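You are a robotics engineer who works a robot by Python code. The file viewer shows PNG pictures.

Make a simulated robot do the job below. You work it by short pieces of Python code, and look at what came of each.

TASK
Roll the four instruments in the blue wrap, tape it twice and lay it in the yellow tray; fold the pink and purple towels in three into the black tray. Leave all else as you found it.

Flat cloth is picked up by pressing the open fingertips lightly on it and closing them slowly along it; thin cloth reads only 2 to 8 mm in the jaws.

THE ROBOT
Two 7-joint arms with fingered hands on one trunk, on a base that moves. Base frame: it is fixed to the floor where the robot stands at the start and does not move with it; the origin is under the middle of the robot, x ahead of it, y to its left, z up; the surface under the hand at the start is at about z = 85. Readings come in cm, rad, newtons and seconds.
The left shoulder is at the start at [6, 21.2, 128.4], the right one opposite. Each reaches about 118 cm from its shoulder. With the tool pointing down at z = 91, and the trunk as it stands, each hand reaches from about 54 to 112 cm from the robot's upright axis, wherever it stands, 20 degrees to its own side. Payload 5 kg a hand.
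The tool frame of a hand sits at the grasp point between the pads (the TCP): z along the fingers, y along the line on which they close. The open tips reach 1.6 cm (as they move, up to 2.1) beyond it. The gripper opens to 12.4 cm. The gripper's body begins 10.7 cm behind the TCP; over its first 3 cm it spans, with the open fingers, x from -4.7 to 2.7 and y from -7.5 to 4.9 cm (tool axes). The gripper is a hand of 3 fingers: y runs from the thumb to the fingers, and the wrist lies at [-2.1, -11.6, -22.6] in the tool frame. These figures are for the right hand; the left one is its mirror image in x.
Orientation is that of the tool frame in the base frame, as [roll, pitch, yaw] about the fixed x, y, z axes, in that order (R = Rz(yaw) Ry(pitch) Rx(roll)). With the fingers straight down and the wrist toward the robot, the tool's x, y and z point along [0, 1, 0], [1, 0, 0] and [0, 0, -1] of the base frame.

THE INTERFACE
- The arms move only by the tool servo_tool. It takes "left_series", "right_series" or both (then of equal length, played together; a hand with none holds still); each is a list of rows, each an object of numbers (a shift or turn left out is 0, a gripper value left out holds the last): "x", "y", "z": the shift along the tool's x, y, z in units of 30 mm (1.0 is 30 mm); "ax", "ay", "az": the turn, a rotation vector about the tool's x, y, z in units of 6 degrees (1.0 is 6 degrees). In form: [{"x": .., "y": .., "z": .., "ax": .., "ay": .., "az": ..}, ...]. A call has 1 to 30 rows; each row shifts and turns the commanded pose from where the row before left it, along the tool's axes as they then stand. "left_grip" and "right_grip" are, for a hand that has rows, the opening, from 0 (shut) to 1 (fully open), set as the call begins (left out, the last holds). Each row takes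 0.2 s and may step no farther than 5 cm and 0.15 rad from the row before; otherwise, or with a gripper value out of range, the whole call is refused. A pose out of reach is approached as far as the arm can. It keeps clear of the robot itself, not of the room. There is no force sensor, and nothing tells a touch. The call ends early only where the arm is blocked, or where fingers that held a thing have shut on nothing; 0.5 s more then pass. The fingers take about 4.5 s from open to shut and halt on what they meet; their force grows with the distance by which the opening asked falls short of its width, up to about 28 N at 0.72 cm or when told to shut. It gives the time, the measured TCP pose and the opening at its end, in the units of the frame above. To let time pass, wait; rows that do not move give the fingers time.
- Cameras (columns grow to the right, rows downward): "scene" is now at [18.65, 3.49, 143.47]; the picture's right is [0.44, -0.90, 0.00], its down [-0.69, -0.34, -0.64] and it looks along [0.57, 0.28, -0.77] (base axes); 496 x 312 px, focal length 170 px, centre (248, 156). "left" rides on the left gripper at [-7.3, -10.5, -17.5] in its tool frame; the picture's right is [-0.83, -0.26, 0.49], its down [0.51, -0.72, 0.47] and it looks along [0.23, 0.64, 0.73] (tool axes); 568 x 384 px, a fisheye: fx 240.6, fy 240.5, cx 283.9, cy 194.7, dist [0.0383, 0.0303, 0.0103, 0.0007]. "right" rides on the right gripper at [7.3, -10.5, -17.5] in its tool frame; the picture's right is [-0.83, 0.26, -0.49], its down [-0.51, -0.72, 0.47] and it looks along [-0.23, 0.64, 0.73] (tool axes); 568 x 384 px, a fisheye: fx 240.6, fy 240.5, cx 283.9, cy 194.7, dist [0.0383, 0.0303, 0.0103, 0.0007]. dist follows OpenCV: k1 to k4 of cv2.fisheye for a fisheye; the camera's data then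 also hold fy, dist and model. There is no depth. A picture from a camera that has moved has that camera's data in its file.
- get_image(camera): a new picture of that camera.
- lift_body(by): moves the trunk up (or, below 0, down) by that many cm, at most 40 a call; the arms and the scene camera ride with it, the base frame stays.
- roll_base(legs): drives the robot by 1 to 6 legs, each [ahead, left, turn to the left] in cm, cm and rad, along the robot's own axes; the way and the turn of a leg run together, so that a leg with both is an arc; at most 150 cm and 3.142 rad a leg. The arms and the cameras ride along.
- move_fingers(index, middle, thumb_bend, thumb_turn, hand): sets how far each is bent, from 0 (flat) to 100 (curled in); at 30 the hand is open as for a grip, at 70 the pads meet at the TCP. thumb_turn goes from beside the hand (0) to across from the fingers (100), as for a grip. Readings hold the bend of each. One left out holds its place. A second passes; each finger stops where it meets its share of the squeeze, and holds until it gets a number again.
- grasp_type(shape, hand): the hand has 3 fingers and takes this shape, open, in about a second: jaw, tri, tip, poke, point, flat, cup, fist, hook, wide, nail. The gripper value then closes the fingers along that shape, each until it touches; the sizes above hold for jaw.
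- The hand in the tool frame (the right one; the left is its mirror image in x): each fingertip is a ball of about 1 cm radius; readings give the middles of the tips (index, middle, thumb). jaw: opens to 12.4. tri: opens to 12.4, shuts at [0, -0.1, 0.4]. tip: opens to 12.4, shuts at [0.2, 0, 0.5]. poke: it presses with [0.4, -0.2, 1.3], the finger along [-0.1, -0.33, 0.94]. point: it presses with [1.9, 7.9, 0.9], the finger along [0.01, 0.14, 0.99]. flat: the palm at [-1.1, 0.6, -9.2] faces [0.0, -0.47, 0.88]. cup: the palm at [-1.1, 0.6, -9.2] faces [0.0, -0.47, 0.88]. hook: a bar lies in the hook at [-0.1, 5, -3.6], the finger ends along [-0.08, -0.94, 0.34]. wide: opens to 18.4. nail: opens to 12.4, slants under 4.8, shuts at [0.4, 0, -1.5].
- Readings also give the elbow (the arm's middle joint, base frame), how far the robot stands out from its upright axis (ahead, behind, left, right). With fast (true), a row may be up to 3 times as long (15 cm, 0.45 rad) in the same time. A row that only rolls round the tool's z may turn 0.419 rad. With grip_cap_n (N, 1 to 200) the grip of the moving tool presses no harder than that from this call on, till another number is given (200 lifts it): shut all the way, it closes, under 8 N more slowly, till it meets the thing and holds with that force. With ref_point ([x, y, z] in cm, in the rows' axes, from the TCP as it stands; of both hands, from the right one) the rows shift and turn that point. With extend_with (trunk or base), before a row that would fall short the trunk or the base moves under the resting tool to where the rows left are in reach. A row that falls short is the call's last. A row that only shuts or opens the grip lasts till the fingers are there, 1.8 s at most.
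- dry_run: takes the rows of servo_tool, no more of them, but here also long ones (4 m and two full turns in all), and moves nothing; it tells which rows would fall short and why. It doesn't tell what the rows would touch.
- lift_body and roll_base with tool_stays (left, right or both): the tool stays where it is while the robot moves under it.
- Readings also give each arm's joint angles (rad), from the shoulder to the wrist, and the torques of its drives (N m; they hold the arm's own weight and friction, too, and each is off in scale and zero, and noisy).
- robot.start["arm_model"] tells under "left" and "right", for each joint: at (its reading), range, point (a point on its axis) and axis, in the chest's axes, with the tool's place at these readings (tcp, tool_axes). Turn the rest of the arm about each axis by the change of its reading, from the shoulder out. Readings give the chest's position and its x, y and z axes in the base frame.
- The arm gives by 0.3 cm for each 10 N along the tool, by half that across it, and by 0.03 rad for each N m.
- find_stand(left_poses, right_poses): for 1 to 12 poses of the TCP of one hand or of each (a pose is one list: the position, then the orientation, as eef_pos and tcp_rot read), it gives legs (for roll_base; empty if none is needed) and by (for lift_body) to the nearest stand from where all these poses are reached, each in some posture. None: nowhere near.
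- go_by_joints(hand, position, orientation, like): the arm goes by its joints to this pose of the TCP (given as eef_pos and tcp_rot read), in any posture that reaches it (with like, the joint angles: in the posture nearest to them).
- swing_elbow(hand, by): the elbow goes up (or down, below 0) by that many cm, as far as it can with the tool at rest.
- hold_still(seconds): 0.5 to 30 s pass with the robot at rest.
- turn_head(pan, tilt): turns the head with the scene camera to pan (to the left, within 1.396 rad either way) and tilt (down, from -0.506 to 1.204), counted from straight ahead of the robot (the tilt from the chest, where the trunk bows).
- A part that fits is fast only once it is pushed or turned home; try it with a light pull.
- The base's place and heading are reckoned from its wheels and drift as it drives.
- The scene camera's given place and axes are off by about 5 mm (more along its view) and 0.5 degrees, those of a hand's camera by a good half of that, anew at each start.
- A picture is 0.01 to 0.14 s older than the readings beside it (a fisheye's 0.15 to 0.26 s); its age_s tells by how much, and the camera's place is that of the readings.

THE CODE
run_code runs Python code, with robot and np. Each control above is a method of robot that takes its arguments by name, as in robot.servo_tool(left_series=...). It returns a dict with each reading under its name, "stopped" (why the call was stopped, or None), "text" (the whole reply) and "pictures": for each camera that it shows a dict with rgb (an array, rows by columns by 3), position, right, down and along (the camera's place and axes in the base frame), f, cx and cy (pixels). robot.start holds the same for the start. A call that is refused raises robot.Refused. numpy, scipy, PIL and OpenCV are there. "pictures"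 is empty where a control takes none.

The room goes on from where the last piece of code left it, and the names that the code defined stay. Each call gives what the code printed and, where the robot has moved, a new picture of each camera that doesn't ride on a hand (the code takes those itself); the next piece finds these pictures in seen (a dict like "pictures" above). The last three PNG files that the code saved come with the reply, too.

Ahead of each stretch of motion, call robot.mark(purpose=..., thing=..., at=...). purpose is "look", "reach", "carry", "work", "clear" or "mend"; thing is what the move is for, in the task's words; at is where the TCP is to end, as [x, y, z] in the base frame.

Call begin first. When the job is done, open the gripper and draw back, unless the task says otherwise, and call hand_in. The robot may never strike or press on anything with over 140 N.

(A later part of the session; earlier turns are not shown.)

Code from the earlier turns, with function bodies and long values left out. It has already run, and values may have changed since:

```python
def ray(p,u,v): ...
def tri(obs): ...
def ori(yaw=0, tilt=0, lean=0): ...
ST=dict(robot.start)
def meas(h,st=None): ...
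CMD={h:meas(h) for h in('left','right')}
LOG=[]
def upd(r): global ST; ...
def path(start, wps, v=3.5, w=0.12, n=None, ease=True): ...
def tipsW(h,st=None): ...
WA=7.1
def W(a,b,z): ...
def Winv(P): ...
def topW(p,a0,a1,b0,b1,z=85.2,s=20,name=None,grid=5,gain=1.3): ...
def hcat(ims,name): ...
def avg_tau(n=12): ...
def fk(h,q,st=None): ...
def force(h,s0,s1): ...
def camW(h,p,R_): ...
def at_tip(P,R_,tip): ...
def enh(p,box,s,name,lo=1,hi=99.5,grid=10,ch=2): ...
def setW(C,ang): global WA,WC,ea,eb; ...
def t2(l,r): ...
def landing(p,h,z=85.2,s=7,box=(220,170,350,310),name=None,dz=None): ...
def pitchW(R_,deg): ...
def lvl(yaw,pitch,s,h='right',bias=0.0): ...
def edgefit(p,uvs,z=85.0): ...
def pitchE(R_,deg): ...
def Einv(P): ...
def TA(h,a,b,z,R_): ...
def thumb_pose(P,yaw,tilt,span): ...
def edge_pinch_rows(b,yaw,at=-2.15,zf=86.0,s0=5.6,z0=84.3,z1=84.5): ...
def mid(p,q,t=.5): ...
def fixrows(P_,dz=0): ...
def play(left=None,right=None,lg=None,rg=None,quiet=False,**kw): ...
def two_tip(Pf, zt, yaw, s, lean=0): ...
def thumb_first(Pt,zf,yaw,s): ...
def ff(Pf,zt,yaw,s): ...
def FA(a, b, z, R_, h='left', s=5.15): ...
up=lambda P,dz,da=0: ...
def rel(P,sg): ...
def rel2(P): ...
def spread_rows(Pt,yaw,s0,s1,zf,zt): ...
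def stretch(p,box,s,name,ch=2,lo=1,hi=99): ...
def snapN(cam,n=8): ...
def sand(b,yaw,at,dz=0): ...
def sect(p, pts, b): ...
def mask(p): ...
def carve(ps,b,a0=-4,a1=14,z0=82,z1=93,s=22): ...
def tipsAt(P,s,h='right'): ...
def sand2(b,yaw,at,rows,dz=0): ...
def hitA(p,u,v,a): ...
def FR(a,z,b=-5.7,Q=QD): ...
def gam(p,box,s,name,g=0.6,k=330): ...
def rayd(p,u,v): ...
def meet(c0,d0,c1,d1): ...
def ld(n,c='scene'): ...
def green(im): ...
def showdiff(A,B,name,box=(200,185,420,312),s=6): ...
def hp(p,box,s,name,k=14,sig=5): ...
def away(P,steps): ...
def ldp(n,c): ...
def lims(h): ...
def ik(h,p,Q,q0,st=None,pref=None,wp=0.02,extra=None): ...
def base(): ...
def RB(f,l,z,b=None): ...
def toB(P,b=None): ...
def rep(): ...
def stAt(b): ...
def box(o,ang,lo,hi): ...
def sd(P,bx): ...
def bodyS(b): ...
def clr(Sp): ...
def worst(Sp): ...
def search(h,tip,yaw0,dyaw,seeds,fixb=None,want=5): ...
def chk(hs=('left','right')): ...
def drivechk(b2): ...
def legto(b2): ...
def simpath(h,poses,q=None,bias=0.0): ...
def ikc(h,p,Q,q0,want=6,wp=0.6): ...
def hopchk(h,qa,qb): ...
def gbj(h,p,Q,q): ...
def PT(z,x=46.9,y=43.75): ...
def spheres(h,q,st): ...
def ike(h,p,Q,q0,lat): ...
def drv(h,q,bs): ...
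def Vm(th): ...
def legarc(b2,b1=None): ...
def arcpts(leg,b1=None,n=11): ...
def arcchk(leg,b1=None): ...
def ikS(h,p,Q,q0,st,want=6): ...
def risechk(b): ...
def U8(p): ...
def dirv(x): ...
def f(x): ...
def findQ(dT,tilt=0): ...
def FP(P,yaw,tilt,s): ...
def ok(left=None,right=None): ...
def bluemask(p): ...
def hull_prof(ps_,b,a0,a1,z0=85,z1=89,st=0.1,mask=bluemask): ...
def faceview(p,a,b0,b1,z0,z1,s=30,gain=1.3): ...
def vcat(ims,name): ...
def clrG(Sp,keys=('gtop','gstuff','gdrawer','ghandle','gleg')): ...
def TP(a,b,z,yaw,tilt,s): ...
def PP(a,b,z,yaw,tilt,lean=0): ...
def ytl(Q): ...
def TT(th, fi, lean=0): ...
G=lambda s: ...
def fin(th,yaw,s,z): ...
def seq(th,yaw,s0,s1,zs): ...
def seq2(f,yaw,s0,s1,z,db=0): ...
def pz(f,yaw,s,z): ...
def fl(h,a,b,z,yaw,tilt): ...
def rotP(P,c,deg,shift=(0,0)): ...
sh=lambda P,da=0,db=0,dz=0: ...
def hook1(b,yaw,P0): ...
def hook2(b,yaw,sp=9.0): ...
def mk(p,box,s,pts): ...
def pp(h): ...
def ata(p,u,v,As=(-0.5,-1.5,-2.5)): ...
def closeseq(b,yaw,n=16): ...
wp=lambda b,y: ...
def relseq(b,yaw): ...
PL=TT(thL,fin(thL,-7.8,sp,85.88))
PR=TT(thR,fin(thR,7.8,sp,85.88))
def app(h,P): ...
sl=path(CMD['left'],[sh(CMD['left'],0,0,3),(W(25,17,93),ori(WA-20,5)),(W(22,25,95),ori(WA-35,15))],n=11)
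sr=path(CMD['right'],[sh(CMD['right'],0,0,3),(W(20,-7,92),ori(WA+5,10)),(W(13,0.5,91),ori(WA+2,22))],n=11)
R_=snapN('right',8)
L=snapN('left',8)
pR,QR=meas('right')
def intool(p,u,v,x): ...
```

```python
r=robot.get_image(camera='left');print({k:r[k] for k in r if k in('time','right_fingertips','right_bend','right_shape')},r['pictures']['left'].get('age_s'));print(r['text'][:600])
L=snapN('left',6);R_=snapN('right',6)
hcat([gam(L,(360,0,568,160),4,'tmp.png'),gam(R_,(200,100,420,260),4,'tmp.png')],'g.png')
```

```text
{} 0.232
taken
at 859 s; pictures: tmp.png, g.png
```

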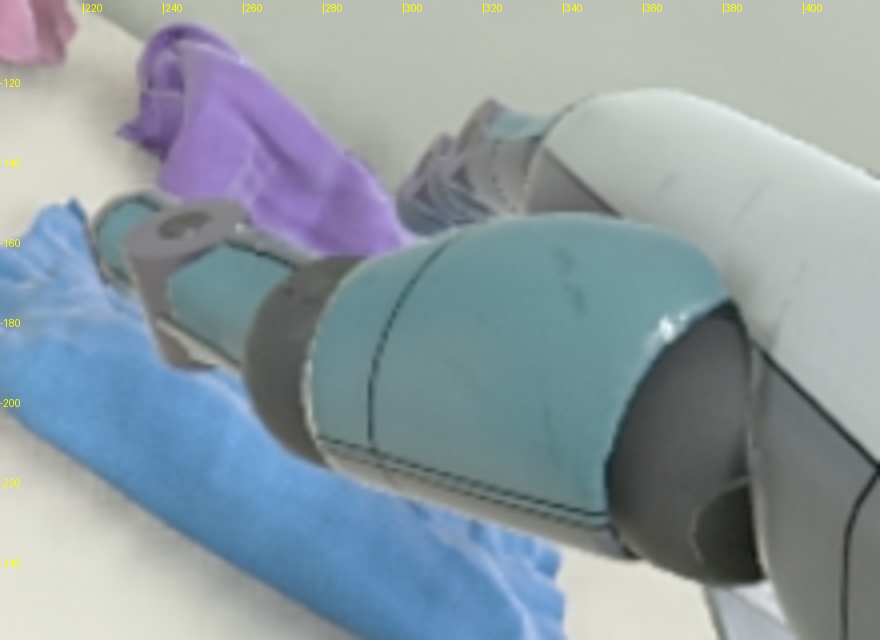

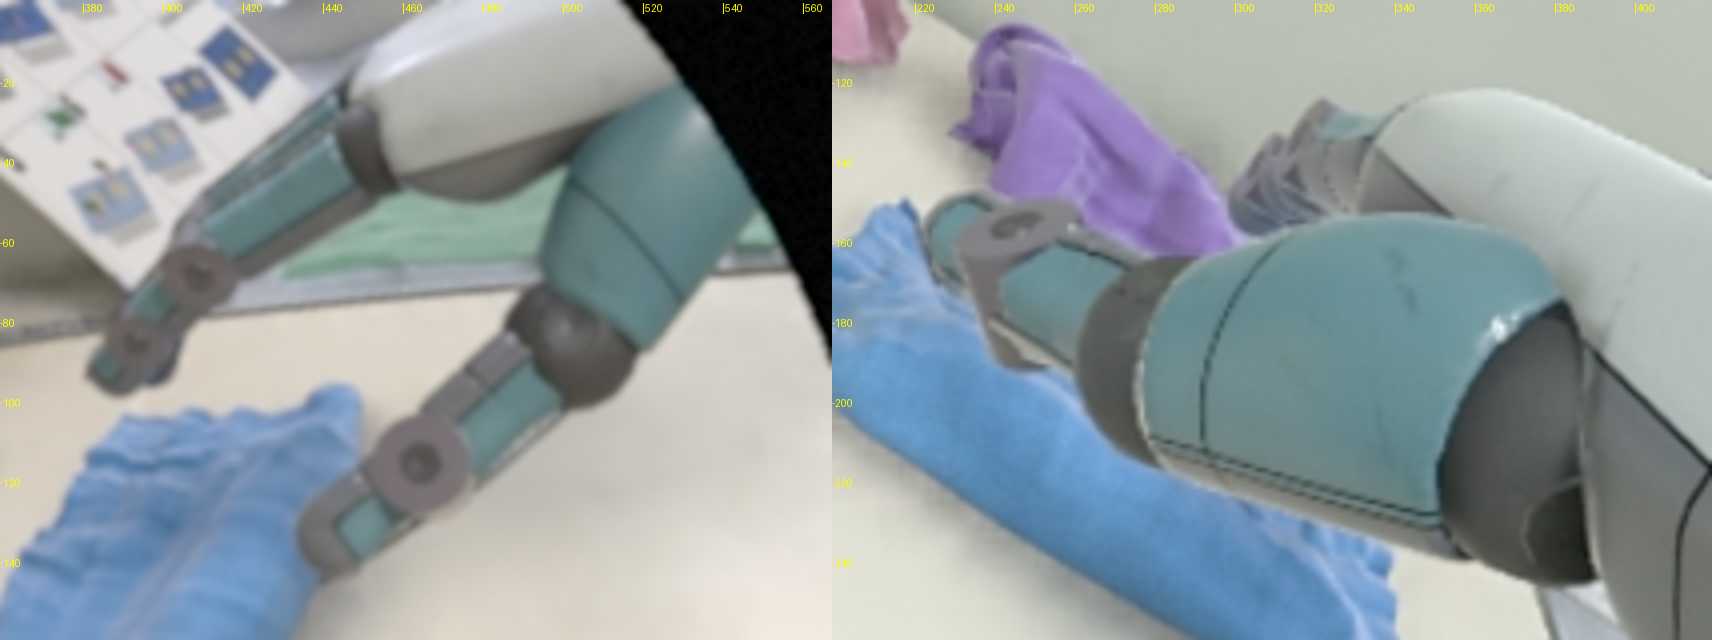

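```python
TIPF=np.array([0.03,11.97,-2.2])
def HF(a,b,z,tilt=28,yaw=0): return at_tip(W(a,b,z),ori(WA+yaw,tilt),TIPF)
P=HF(26.3,1.6,88.3)
sr=path(CMD['right'],[HF(25.5,1.5,92,26),P],n=9)
q=np.array(ST['right_joint angles']);q,e,a_,pts=ik('right',P[0],P[1],q);Sp=spheres('right',q,ST)[0];print(np.round(np.c_[Winv(Sp[:,:3]),Sp[:,3]],1)[4:])
if ok(None,sr): play(None,sr,quiet=True)
print(ST['right_fingertips'],ST['right_bend'],[np.round(Winv(t),2) for t in tipsW('right')])
R_=snapN('right',6);L=snapN('left',6)
gam(R_,(60,0,568,384),2,'b.png');gam(L,(320,40,568,240),5,'g.png')
```

```text
[[-34.8 -32.4  96.7   6.5]
 [-28.7 -26.   96.4   6. ]
 [-22.5 -19.7  96.1   7. ]
 [-17.9 -14.9  95.9   7.5]
 [-13.3 -10.1  95.6   7. ]
 [ -8.7  -5.3  95.4   5. ]
 [ -4.   -0.6  95.2   5.8]
 [  0.9  -0.6  92.9   5.5]
 [ 15.6   1.6  82.9   2.5]
 [ 16.4   1.9  87.9   3.2]
 [ 10.    1.6  83.9   2.8]
 [ 11.8   0.6  91.1   4.6]
 [  6.7   0.6  89.    4. ]
 [  4.    0.1  92.    4.5]
 [ -0.7   8.9  91.3   3.3]
 [ -1.    5.6  92.8   3. ]]
[[1.67, 11.84, -2.92], [-1.46, 13.1, -2.4], [5.02, 6.9, -5.83]] [0.0, 0.0, 70.0, 0.0] [array([25.77,  3.27, 88.62]), array([27.13,  0.14, 88.75]), array([20.04,  6.61, 88.9 ])]
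at 862 s; pictures: scene, b.png, g.png
```

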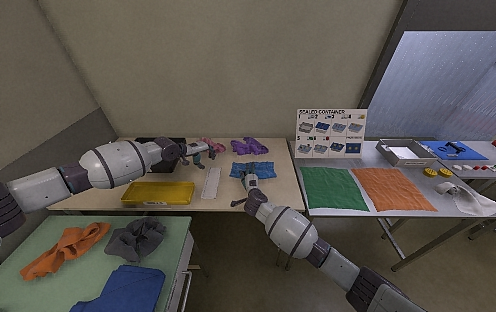

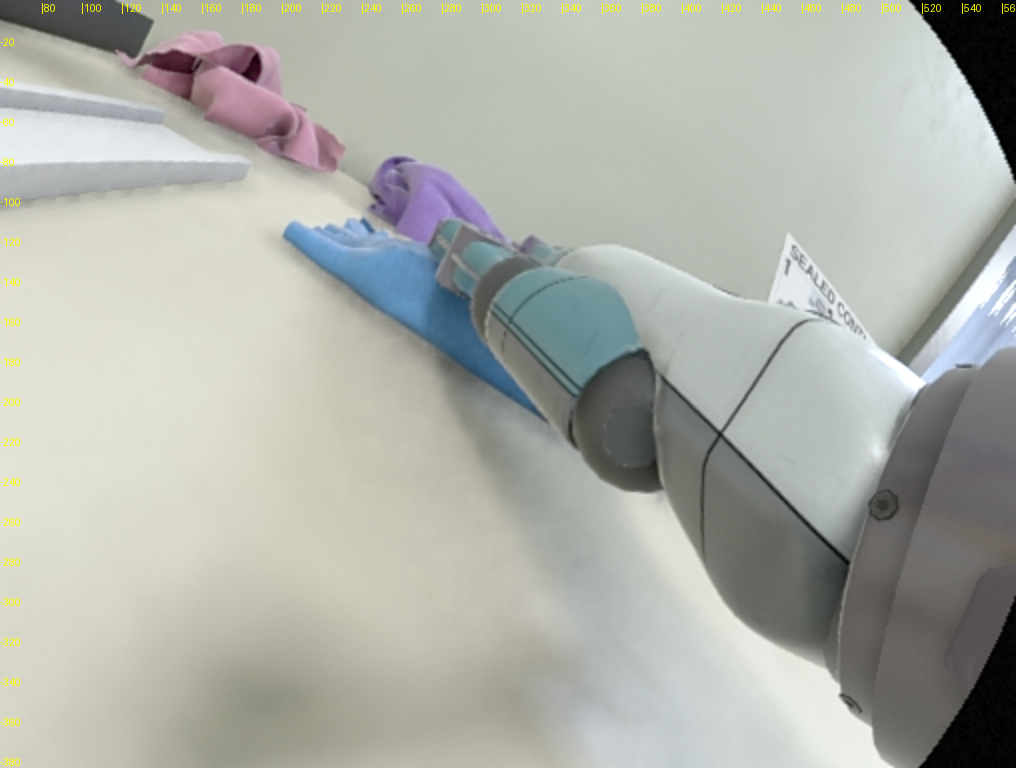

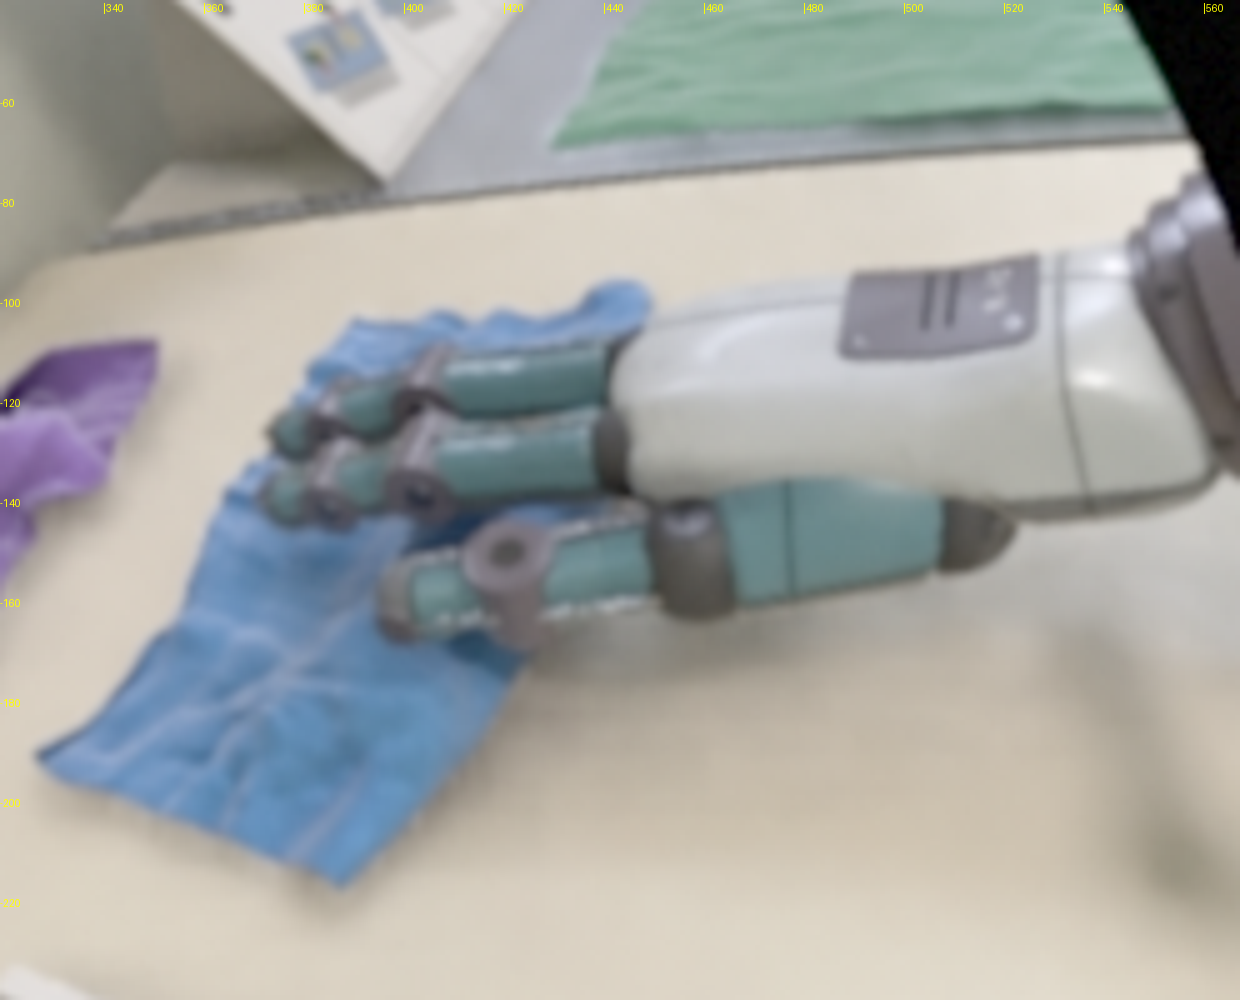

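```python
pR,QR=meas('right')
def atb(p,u,v,b):
    o=Winv(np.array(p['position']));d=Winv(np.array(p['position'])+ray(p,u,v))-o;return np.round(o+d*(b-o[1])/d[1],2)
g=lambda X,Y:(320+X/5-.5,40+Y/5-.5)
for n,(X,Y),b in[('idx tip',(285,497),3.3),('idx DIP disc',(328,500),4.3),('idx PIP disc',(418,495),4.3),('idx MCP',(612,455),2.9),('th tip',(412,598),6.6),('th IP',(515,585),6.7),('th MCP',(690,565),5.8),('th base',(965,535),3.6)]:
    print(n,atb(L,*g(X,Y),b))
for n,(X,Y),(u,v) in[('th IP',(515,585),(290,128)),('th MCP',(690,565),(312,149)),('th base',(965,535),(368,210))]:
    P,res=tri([(L,*g(X,Y)),(R_,u,v)]);print(n,np.round(Winv(P),2),res)
gam(R_,(180,80,420,260),5,'b.png')
```

```text
idx tip [26.55  3.3  88.43]
idx DIP disc [24.24  4.3  89.22]
idx PIP disc [21.29  4.3  89.52]
idx MCP [16.25  2.9  89.94]
th tip [20.97  6.6  87.95]
th IP [17.8   6.7  88.86]
th MCP [13.66  5.8  89.17]
th base [ 7.99  3.6  88.8 ]
th IP [17.69  6.91 88.99] [0.05 0.05]
th MCP [13.73  5.55 89.05] [0.08 0.08]
th base [ 7.94  3.45 89.  ] [0.25 0.25]
at 862 s; pictures: b.png
```

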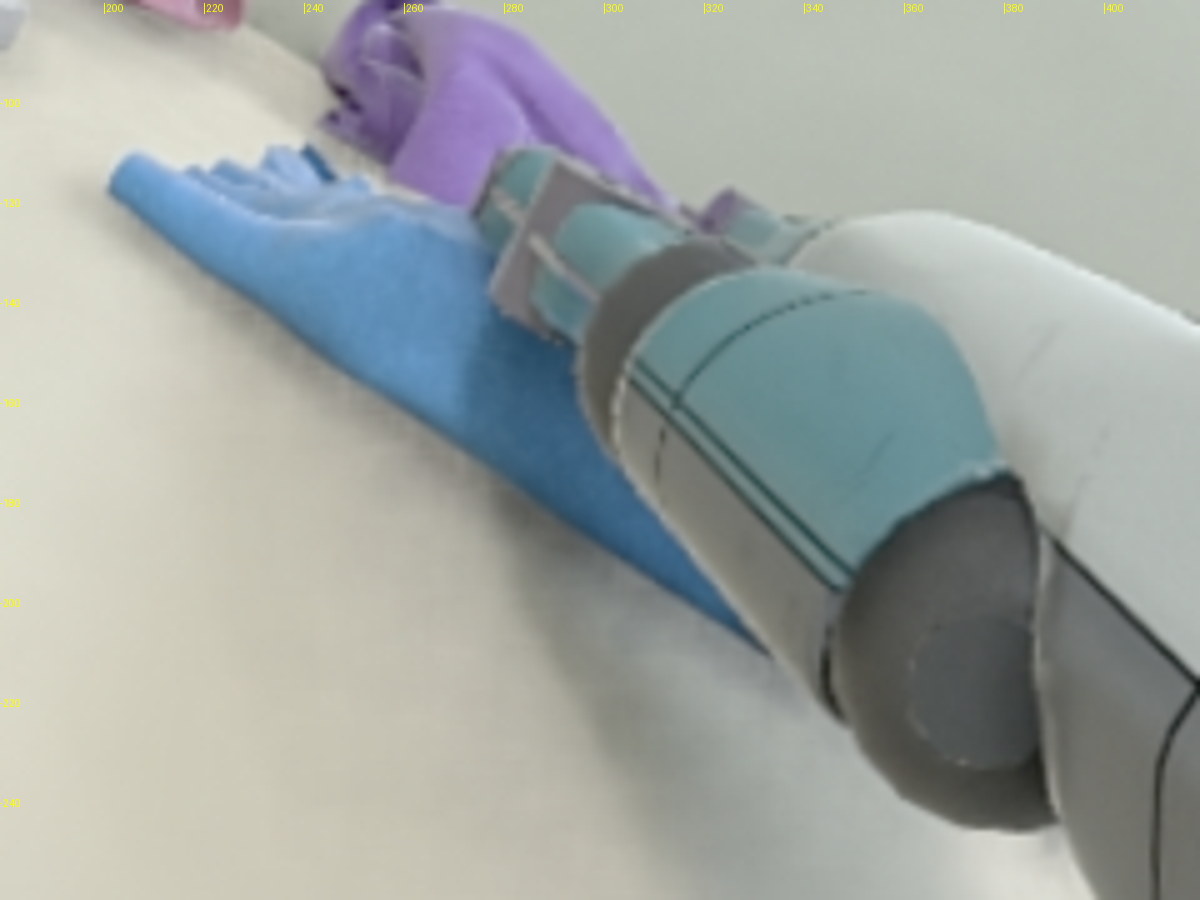

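```python
TIPF=np.array([0.1,12.47,-2.66])
def HF(a,b,z,tilt=28,yaw=0,lean=5): return at_tip(W(a,b,z),ori(WA+yaw,tilt,lean),TIPF)
print(np.round(Winv(CMD['right'][0]+CMD['right'][1]@TIPF),2))
P=HF(26.4,1.5,87.3);print([np.round(Winv(P[0]+P[1]@np.array(t)),2) for t in ST['right_fingertips']])
s0=dict(ST)
sr=path(CMD['right'],[P],n=4)
if ok(None,sr): play(None,sr,quiet=True)
print(ST['right_fingertips'],ST['right_bend'],[np.round(Winv(t),2) for t in tipsW('right')],force('right',s0,ST),np.round(np.array(ST['right_joint torques'])-s0['right_joint torques'],2))
R_=snapN('right',6);L=snapN('left',6)
gam(R_,(180,80,420,260),5,'b.png');gam(L,(320,40,568,240),5,'g.png')
```

```text
[26.53  1.67 88.94]
[array([25.72,  3.07, 87.37]), array([ 2.708e+01, -6.000e-02,  8.723e+01]), array([19.99,  6.39, 87.91])]
[[1.67, 11.84, -2.92], [-1.46, 13.1, -2.4], [5.38, 6.82, -5.82]] [0.0, 0.0, 32.0, 0.0] [array([25.68,  3.11, 87.2 ]), array([ 2.704e+01, -2.000e-02,  8.706e+01]), array([19.89,  6.79, 87.72])] [-0.   0.2  0.8] [-1.51 -0.21  0.77 -0.39  0.13 -0.18  0.17]
at 863 s; pictures: scene, b.png, g.png
```

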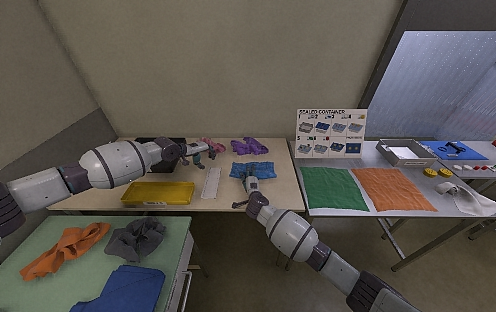

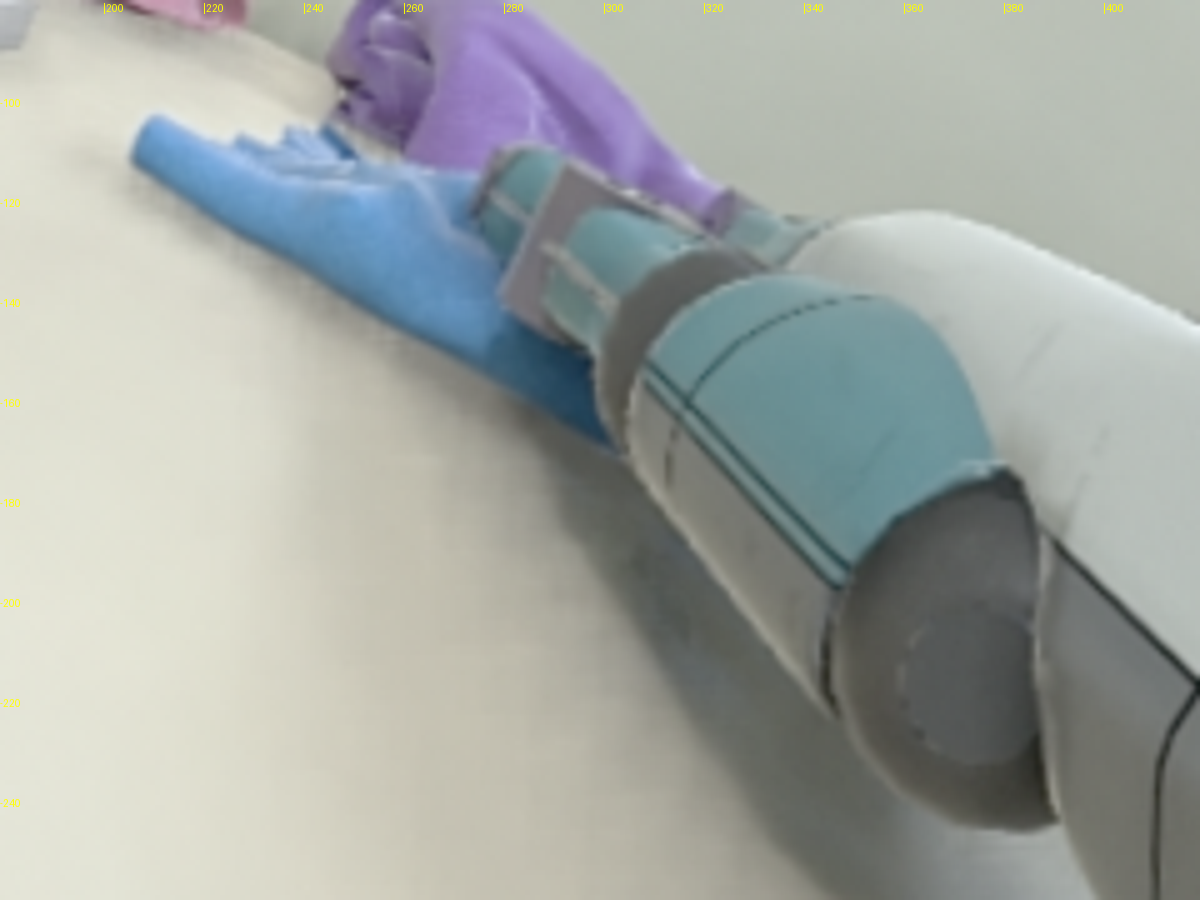

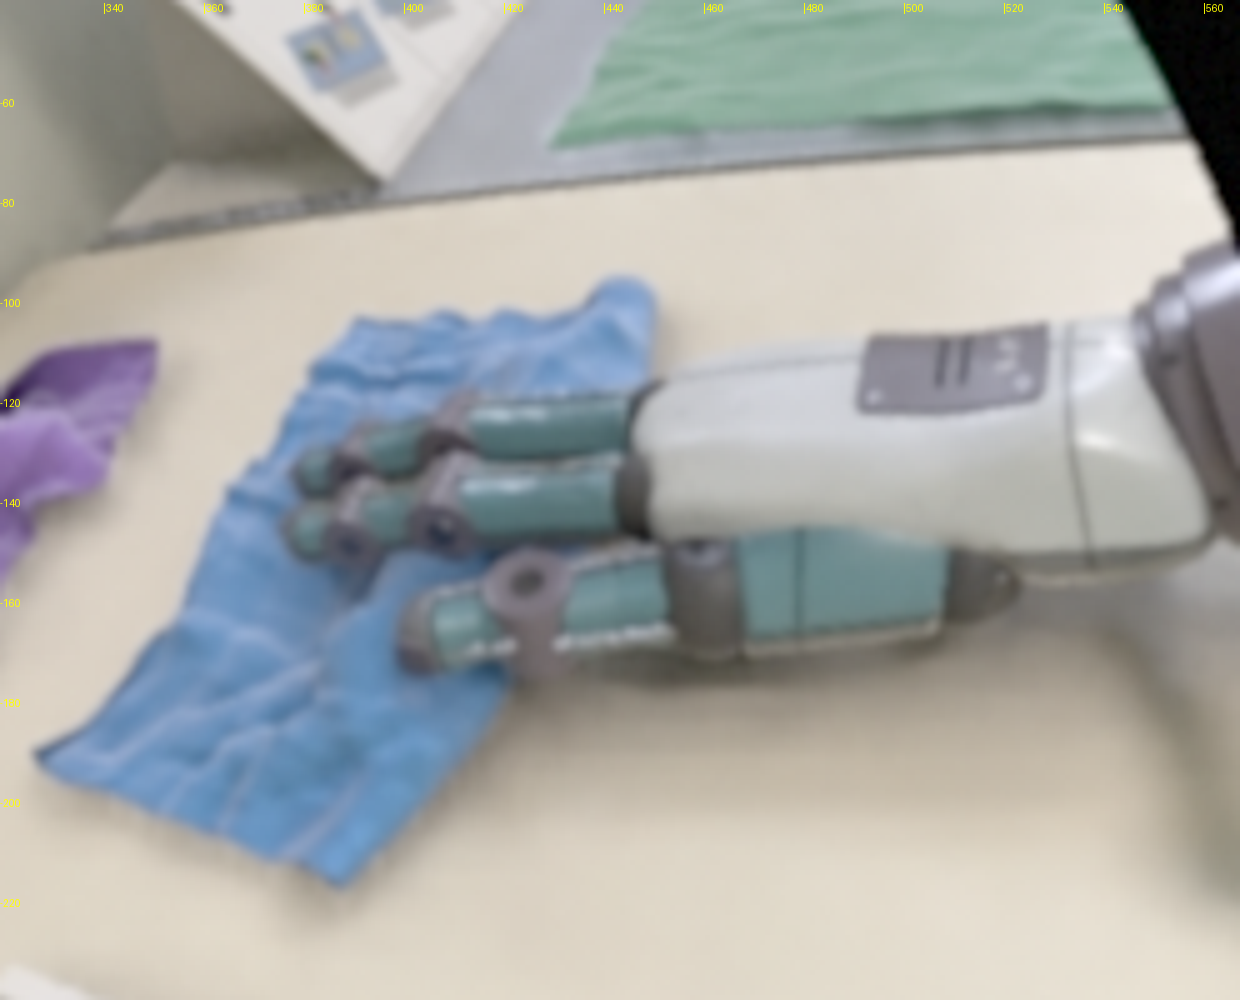

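```python
A0=topW(U8(L),8,38,-16,18,85.6,22,None,2,1.6)
sr=path(CMD['right'],[HF(26.4,1.5,86.92)],n=2,ease=False)+path(HF(26.4,1.5,86.92),[HF(23.0,1.5,87.0)],n=6)
if ok(None,sr):
    robot.mark(purpose='work',thing='blue wrap',at=[float(x) for x in HF(14,1.5,87.6)[0]])
    play(None,sr,quiet=True)
print(ST['right_fingertips'],ST['right_bend'],[np.round(Winv(t),2) for t in tipsW('right')],force('right',s0,ST),np.round(np.array(ST['right_joint torques'])-s0['right_joint torques'],2))
R_=snapN('right',6);L=snapN('left',6)
gam(R_,(180,80,420,260),5,'b.png');gam(L,(320,40,568,240),5,'g.png');hcat([A0,topW(U8(L),8,38,-16,18,85.6,22,None,2,1.6)],'a.png')
```

```text
[[1.54, 11.86, -3.15], [-1.46, 13.1, -2.4], [5.09, 6.91, -5.84]] [1.0, 0.0, 70.0, 0.0] [array([22.13,  3.02, 87.09]), array([2.358e+01, 4.000e-02, 8.675e+01]), array([16.5 ,  6.55, 87.43])] [ 3.4  0.9 -1.2] [-2.79 -0.62 -1.31  0.26  0.   -0.07  0.02]
at 865 s; pictures: scene, b.png, g.png, a.png
```

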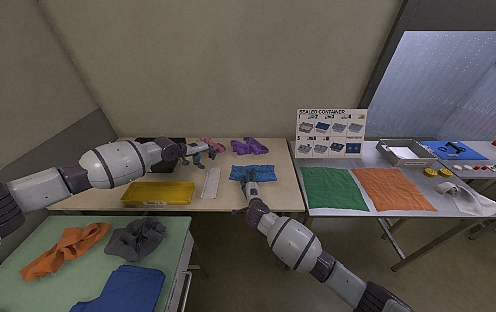

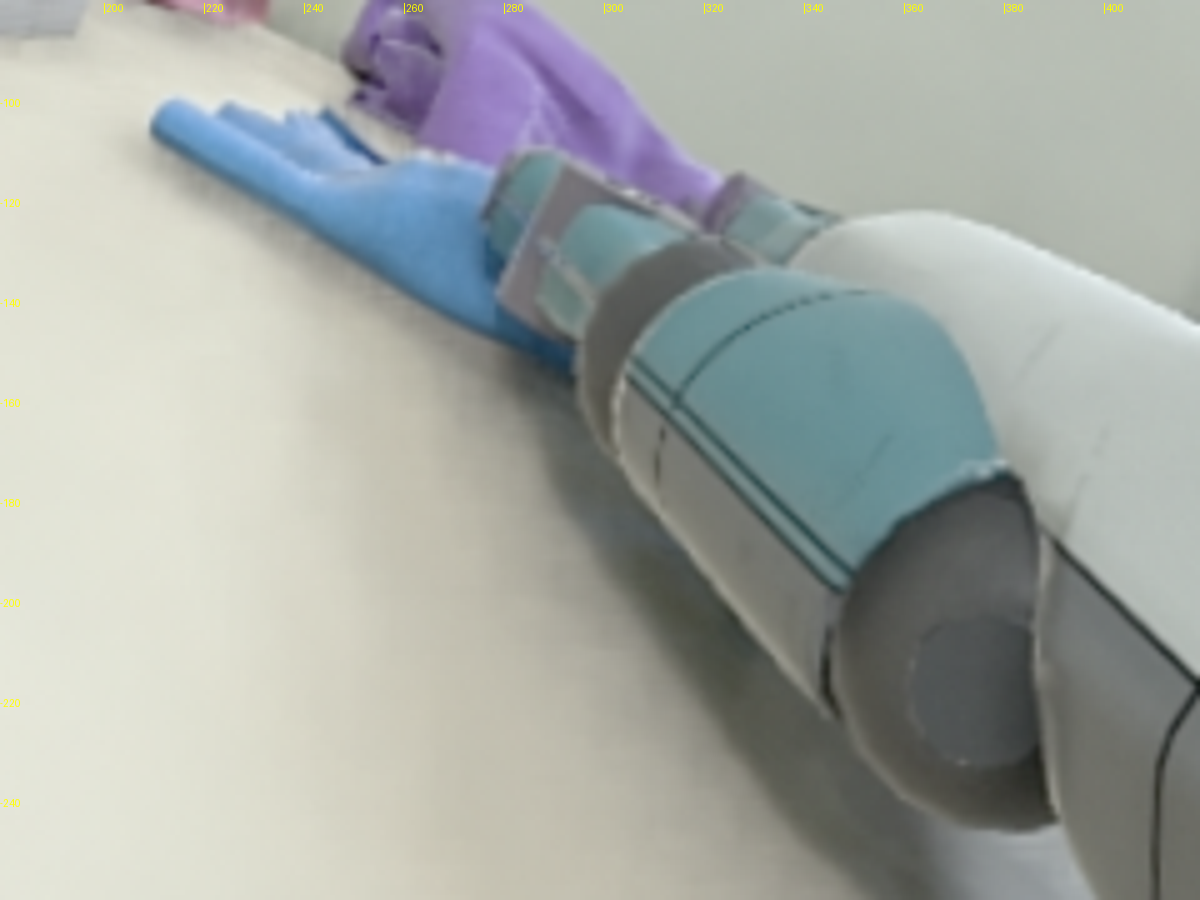

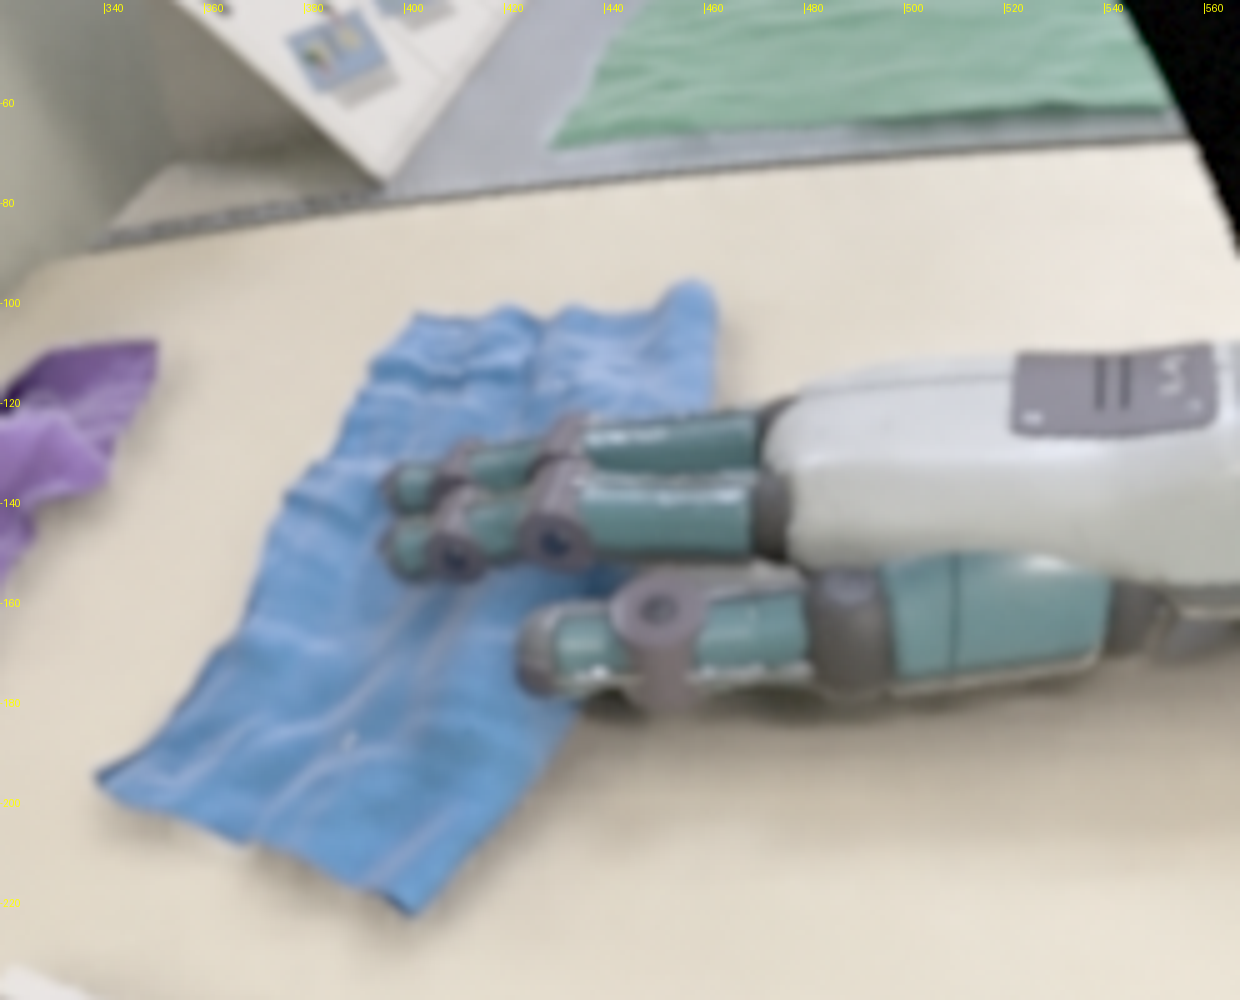

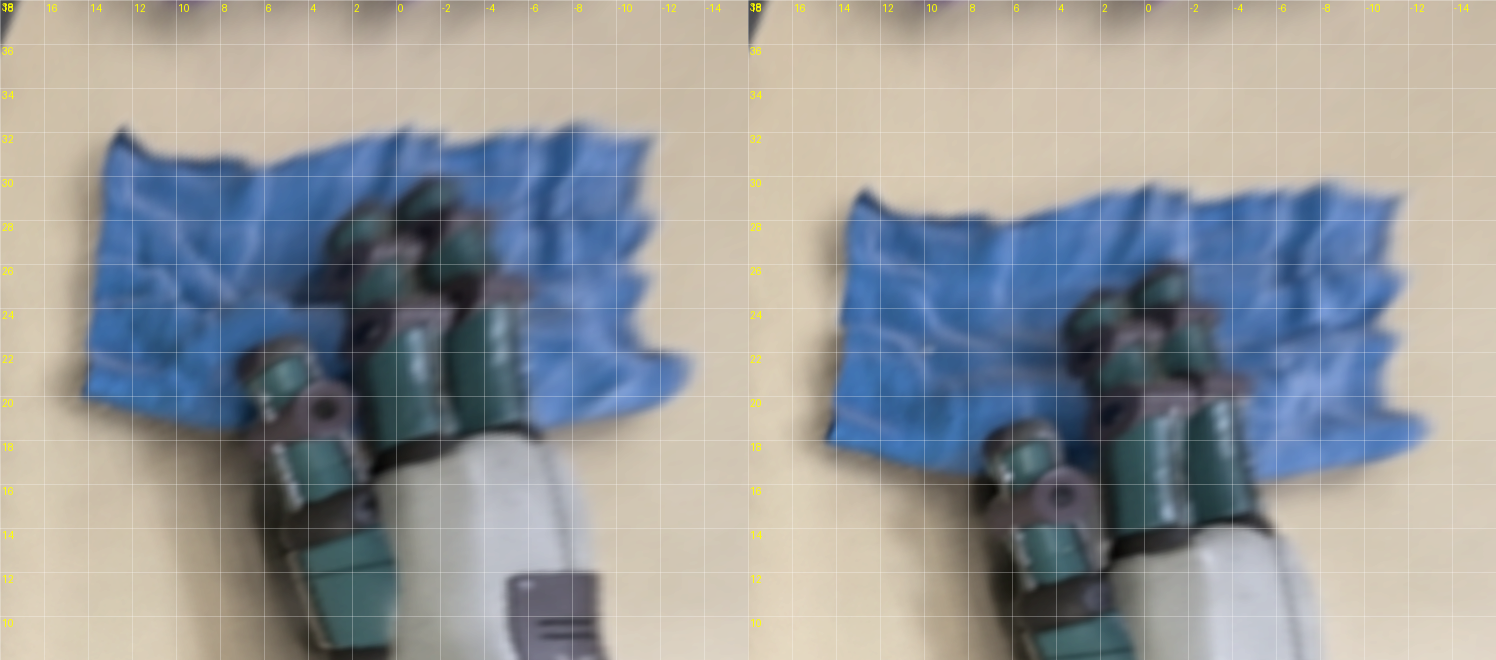

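```python
A0=topW(U8(L),4,34,-16,18,85.6,22,None,2,1.6)
sr=path(CMD['right'],[HF(17.0,1.5,87.35)],n=9)
if ok(None,sr): play(None,sr,quiet=True)
print(ST['right_fingertips'],ST['right_bend'],[np.round(Winv(t),2) for t in tipsW('right')],force('right',s0,ST),np.round(np.array(ST['right_joint torques'])-s0['right_joint torques'],2))
R_=snapN('right',6);L=snapN('left',6)
gam(R_,(180,60,420,240),5,'b.png');gam(L,(320,40,568,240),5,'g.png');hcat([A0,topW(U8(L),4,34,-16,18,85.6,22,None,2,1.6)],'a.png')
```

```text
[[1.54, 11.84, -2.94], [-1.46, 13.1, -2.4], [5.09, 6.91, -5.84]] [0.0, 0.0, 70.0, 0.0] [array([16.27,  2.93, 87.28]), array([ 1.763e+01, -7.000e-02,  8.715e+01]), array([10.56,  6.45, 87.82])] [ 7.2  2.5 -2.4] [-8.26  0.04 -1.25  0.54  0.03 -0.08 -0.13]
at 867 s; pictures: scene, b.png, g.png, a.png
```

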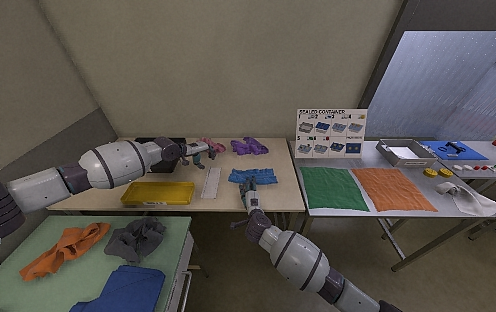

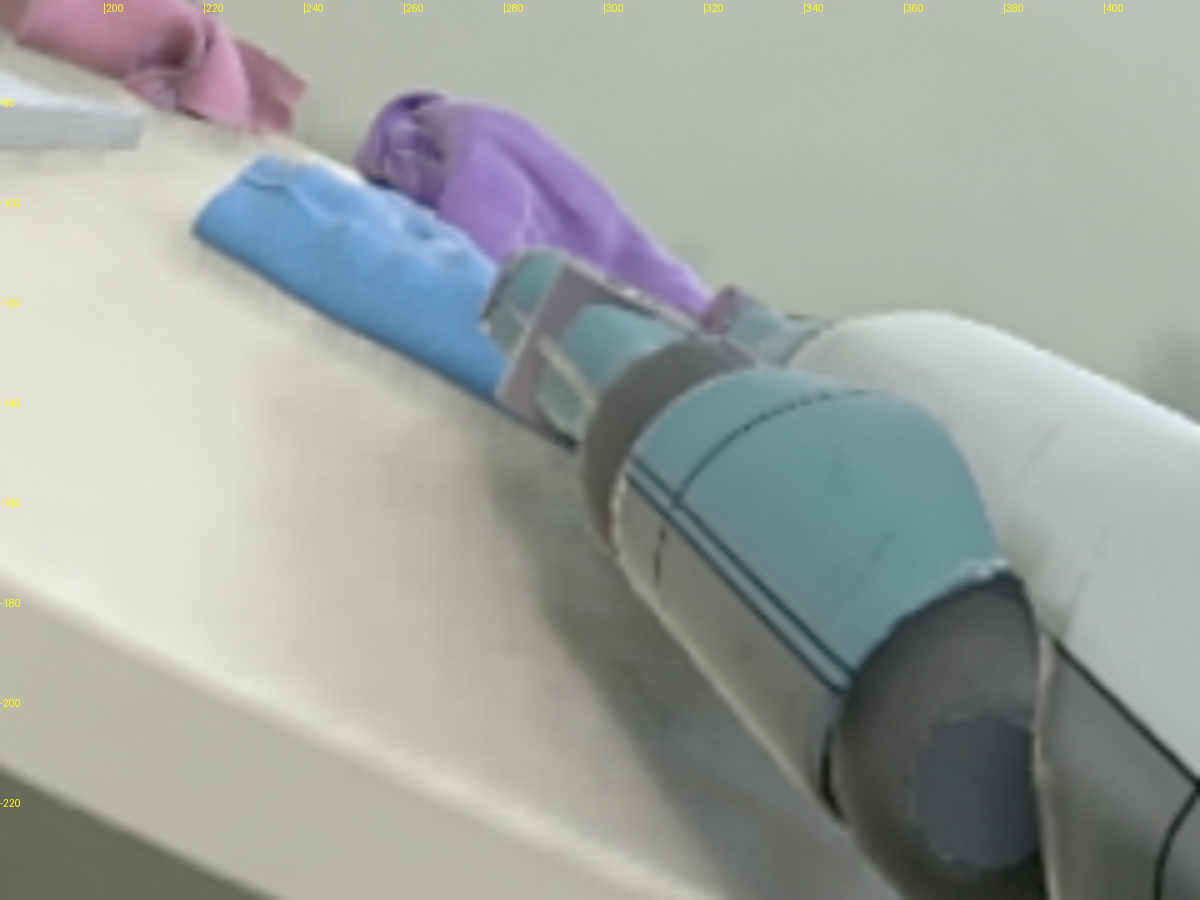

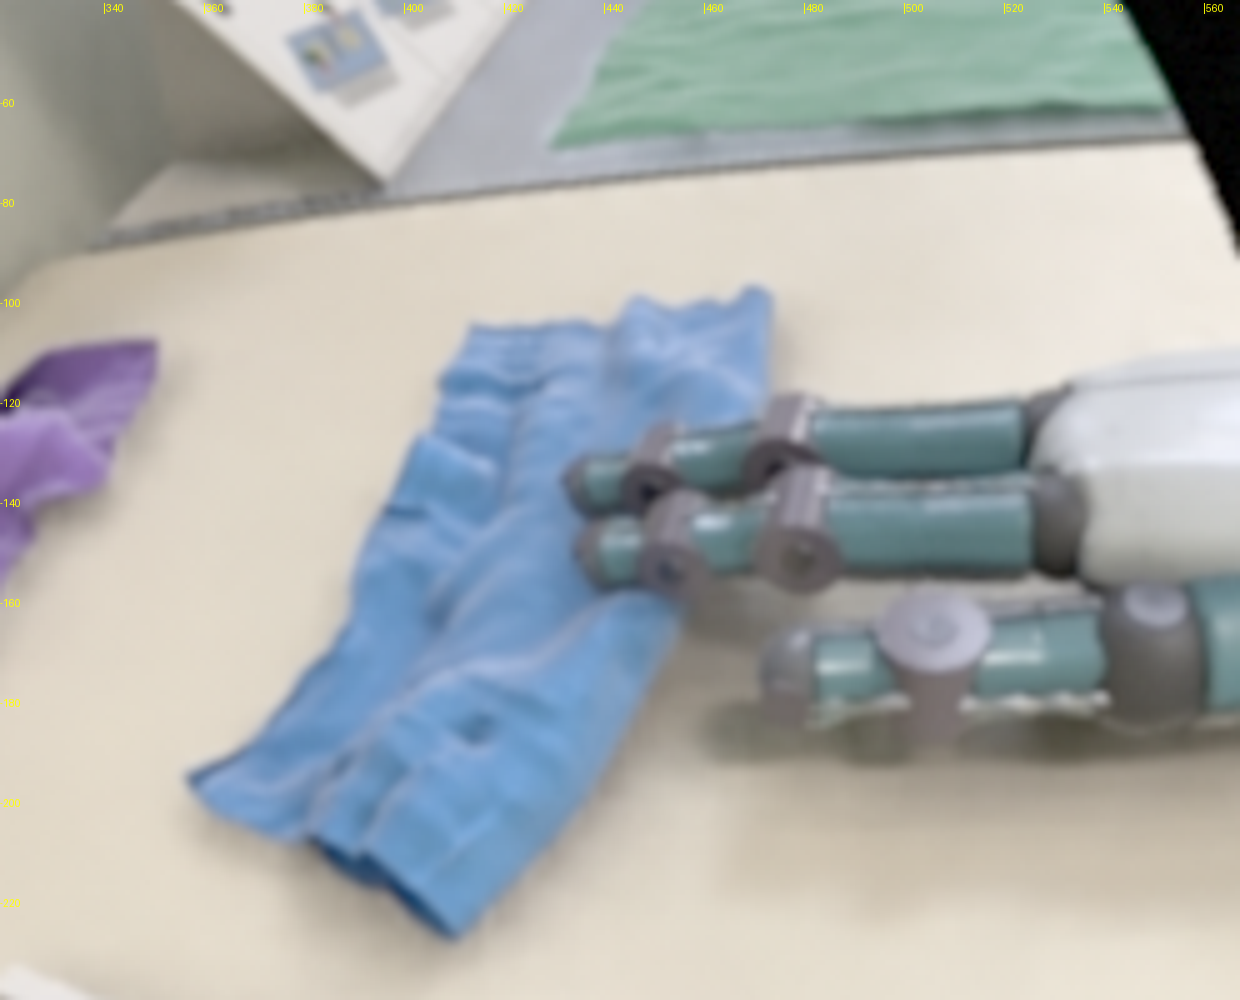

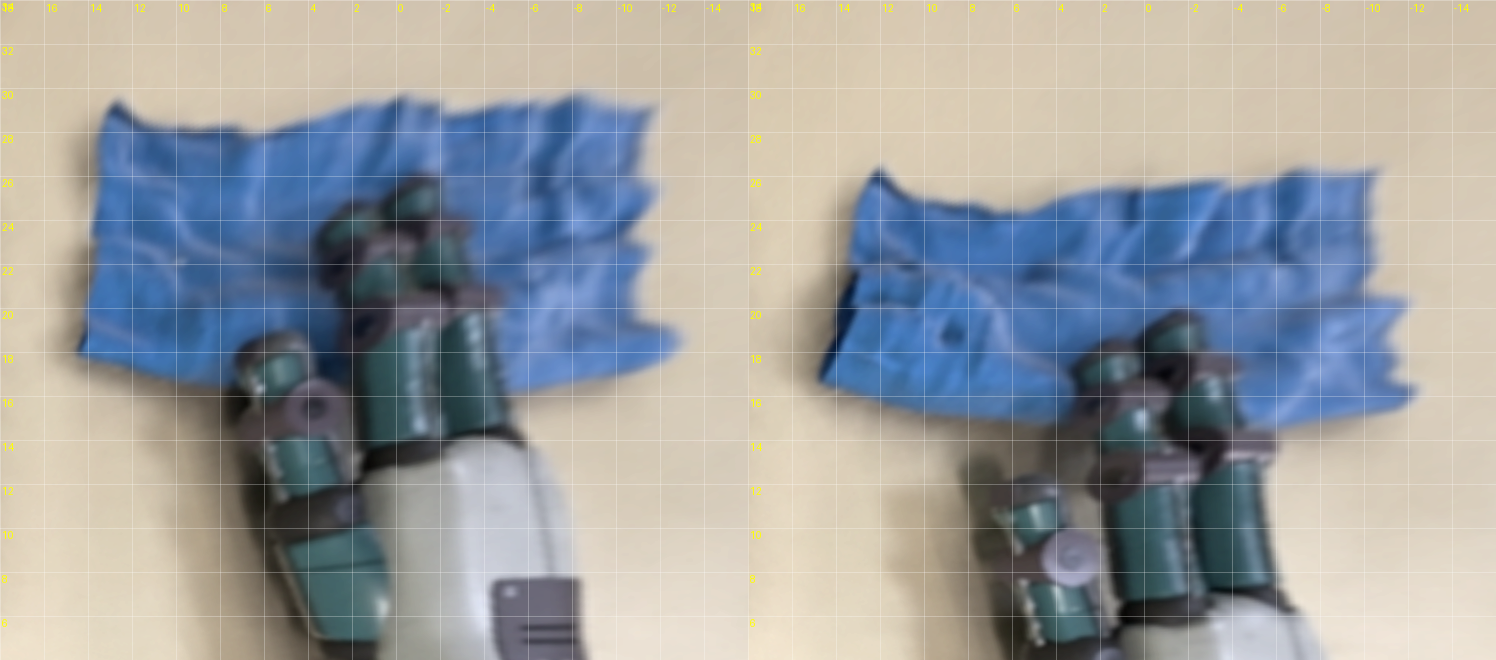

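```python
A0=topW(U8(L),4,34,-16,18,85.6,22,None,2,1.6)
sr=path(CMD['right'],[HF(17.2,1.6,88.9),HF(22.5,2.0,89.0),HF(23.6,2.2,88.0),HF(23.4,2.2,86.85)],n=10)
sr+=path(sr[-1],[HF(20.0,2.2,86.85),HF(16.5,2.2,86.95)],n=10)
if ok(None,sr): play(None,sr,quiet=True)
print(ST['right_fingertips'],ST['right_bend'],[np.round(Winv(t),2) for t in tipsW('right')],np.round(np.array(ST['right_joint torques'])-s0['right_joint torques'],2))
R_=snapN('right',6);L=snapN('left',6)
gam(R_,(180,60,420,240),5,'b.png');gam(L,(320,40,568,240),5,'g.png');hcat([A0,topW(U8(L),4,34,-16,18,85.6,22,None,2,1.6)],'a.png')
```

```text
[[1.54, 11.84, -2.94], [-1.46, 13.1, -2.4], [5.09, 6.91, -5.84]] [0.0, 0.0, 70.0, 0.0] [array([15.81,  3.64, 86.92]), array([17.17,  0.64, 86.79]), array([10.1 ,  7.16, 87.46])] [-10.21   0.29  -2.7   -0.46   0.41  -0.35  -0.13]
at 872 s; pictures: scene, b.png, g.png, a.png
```

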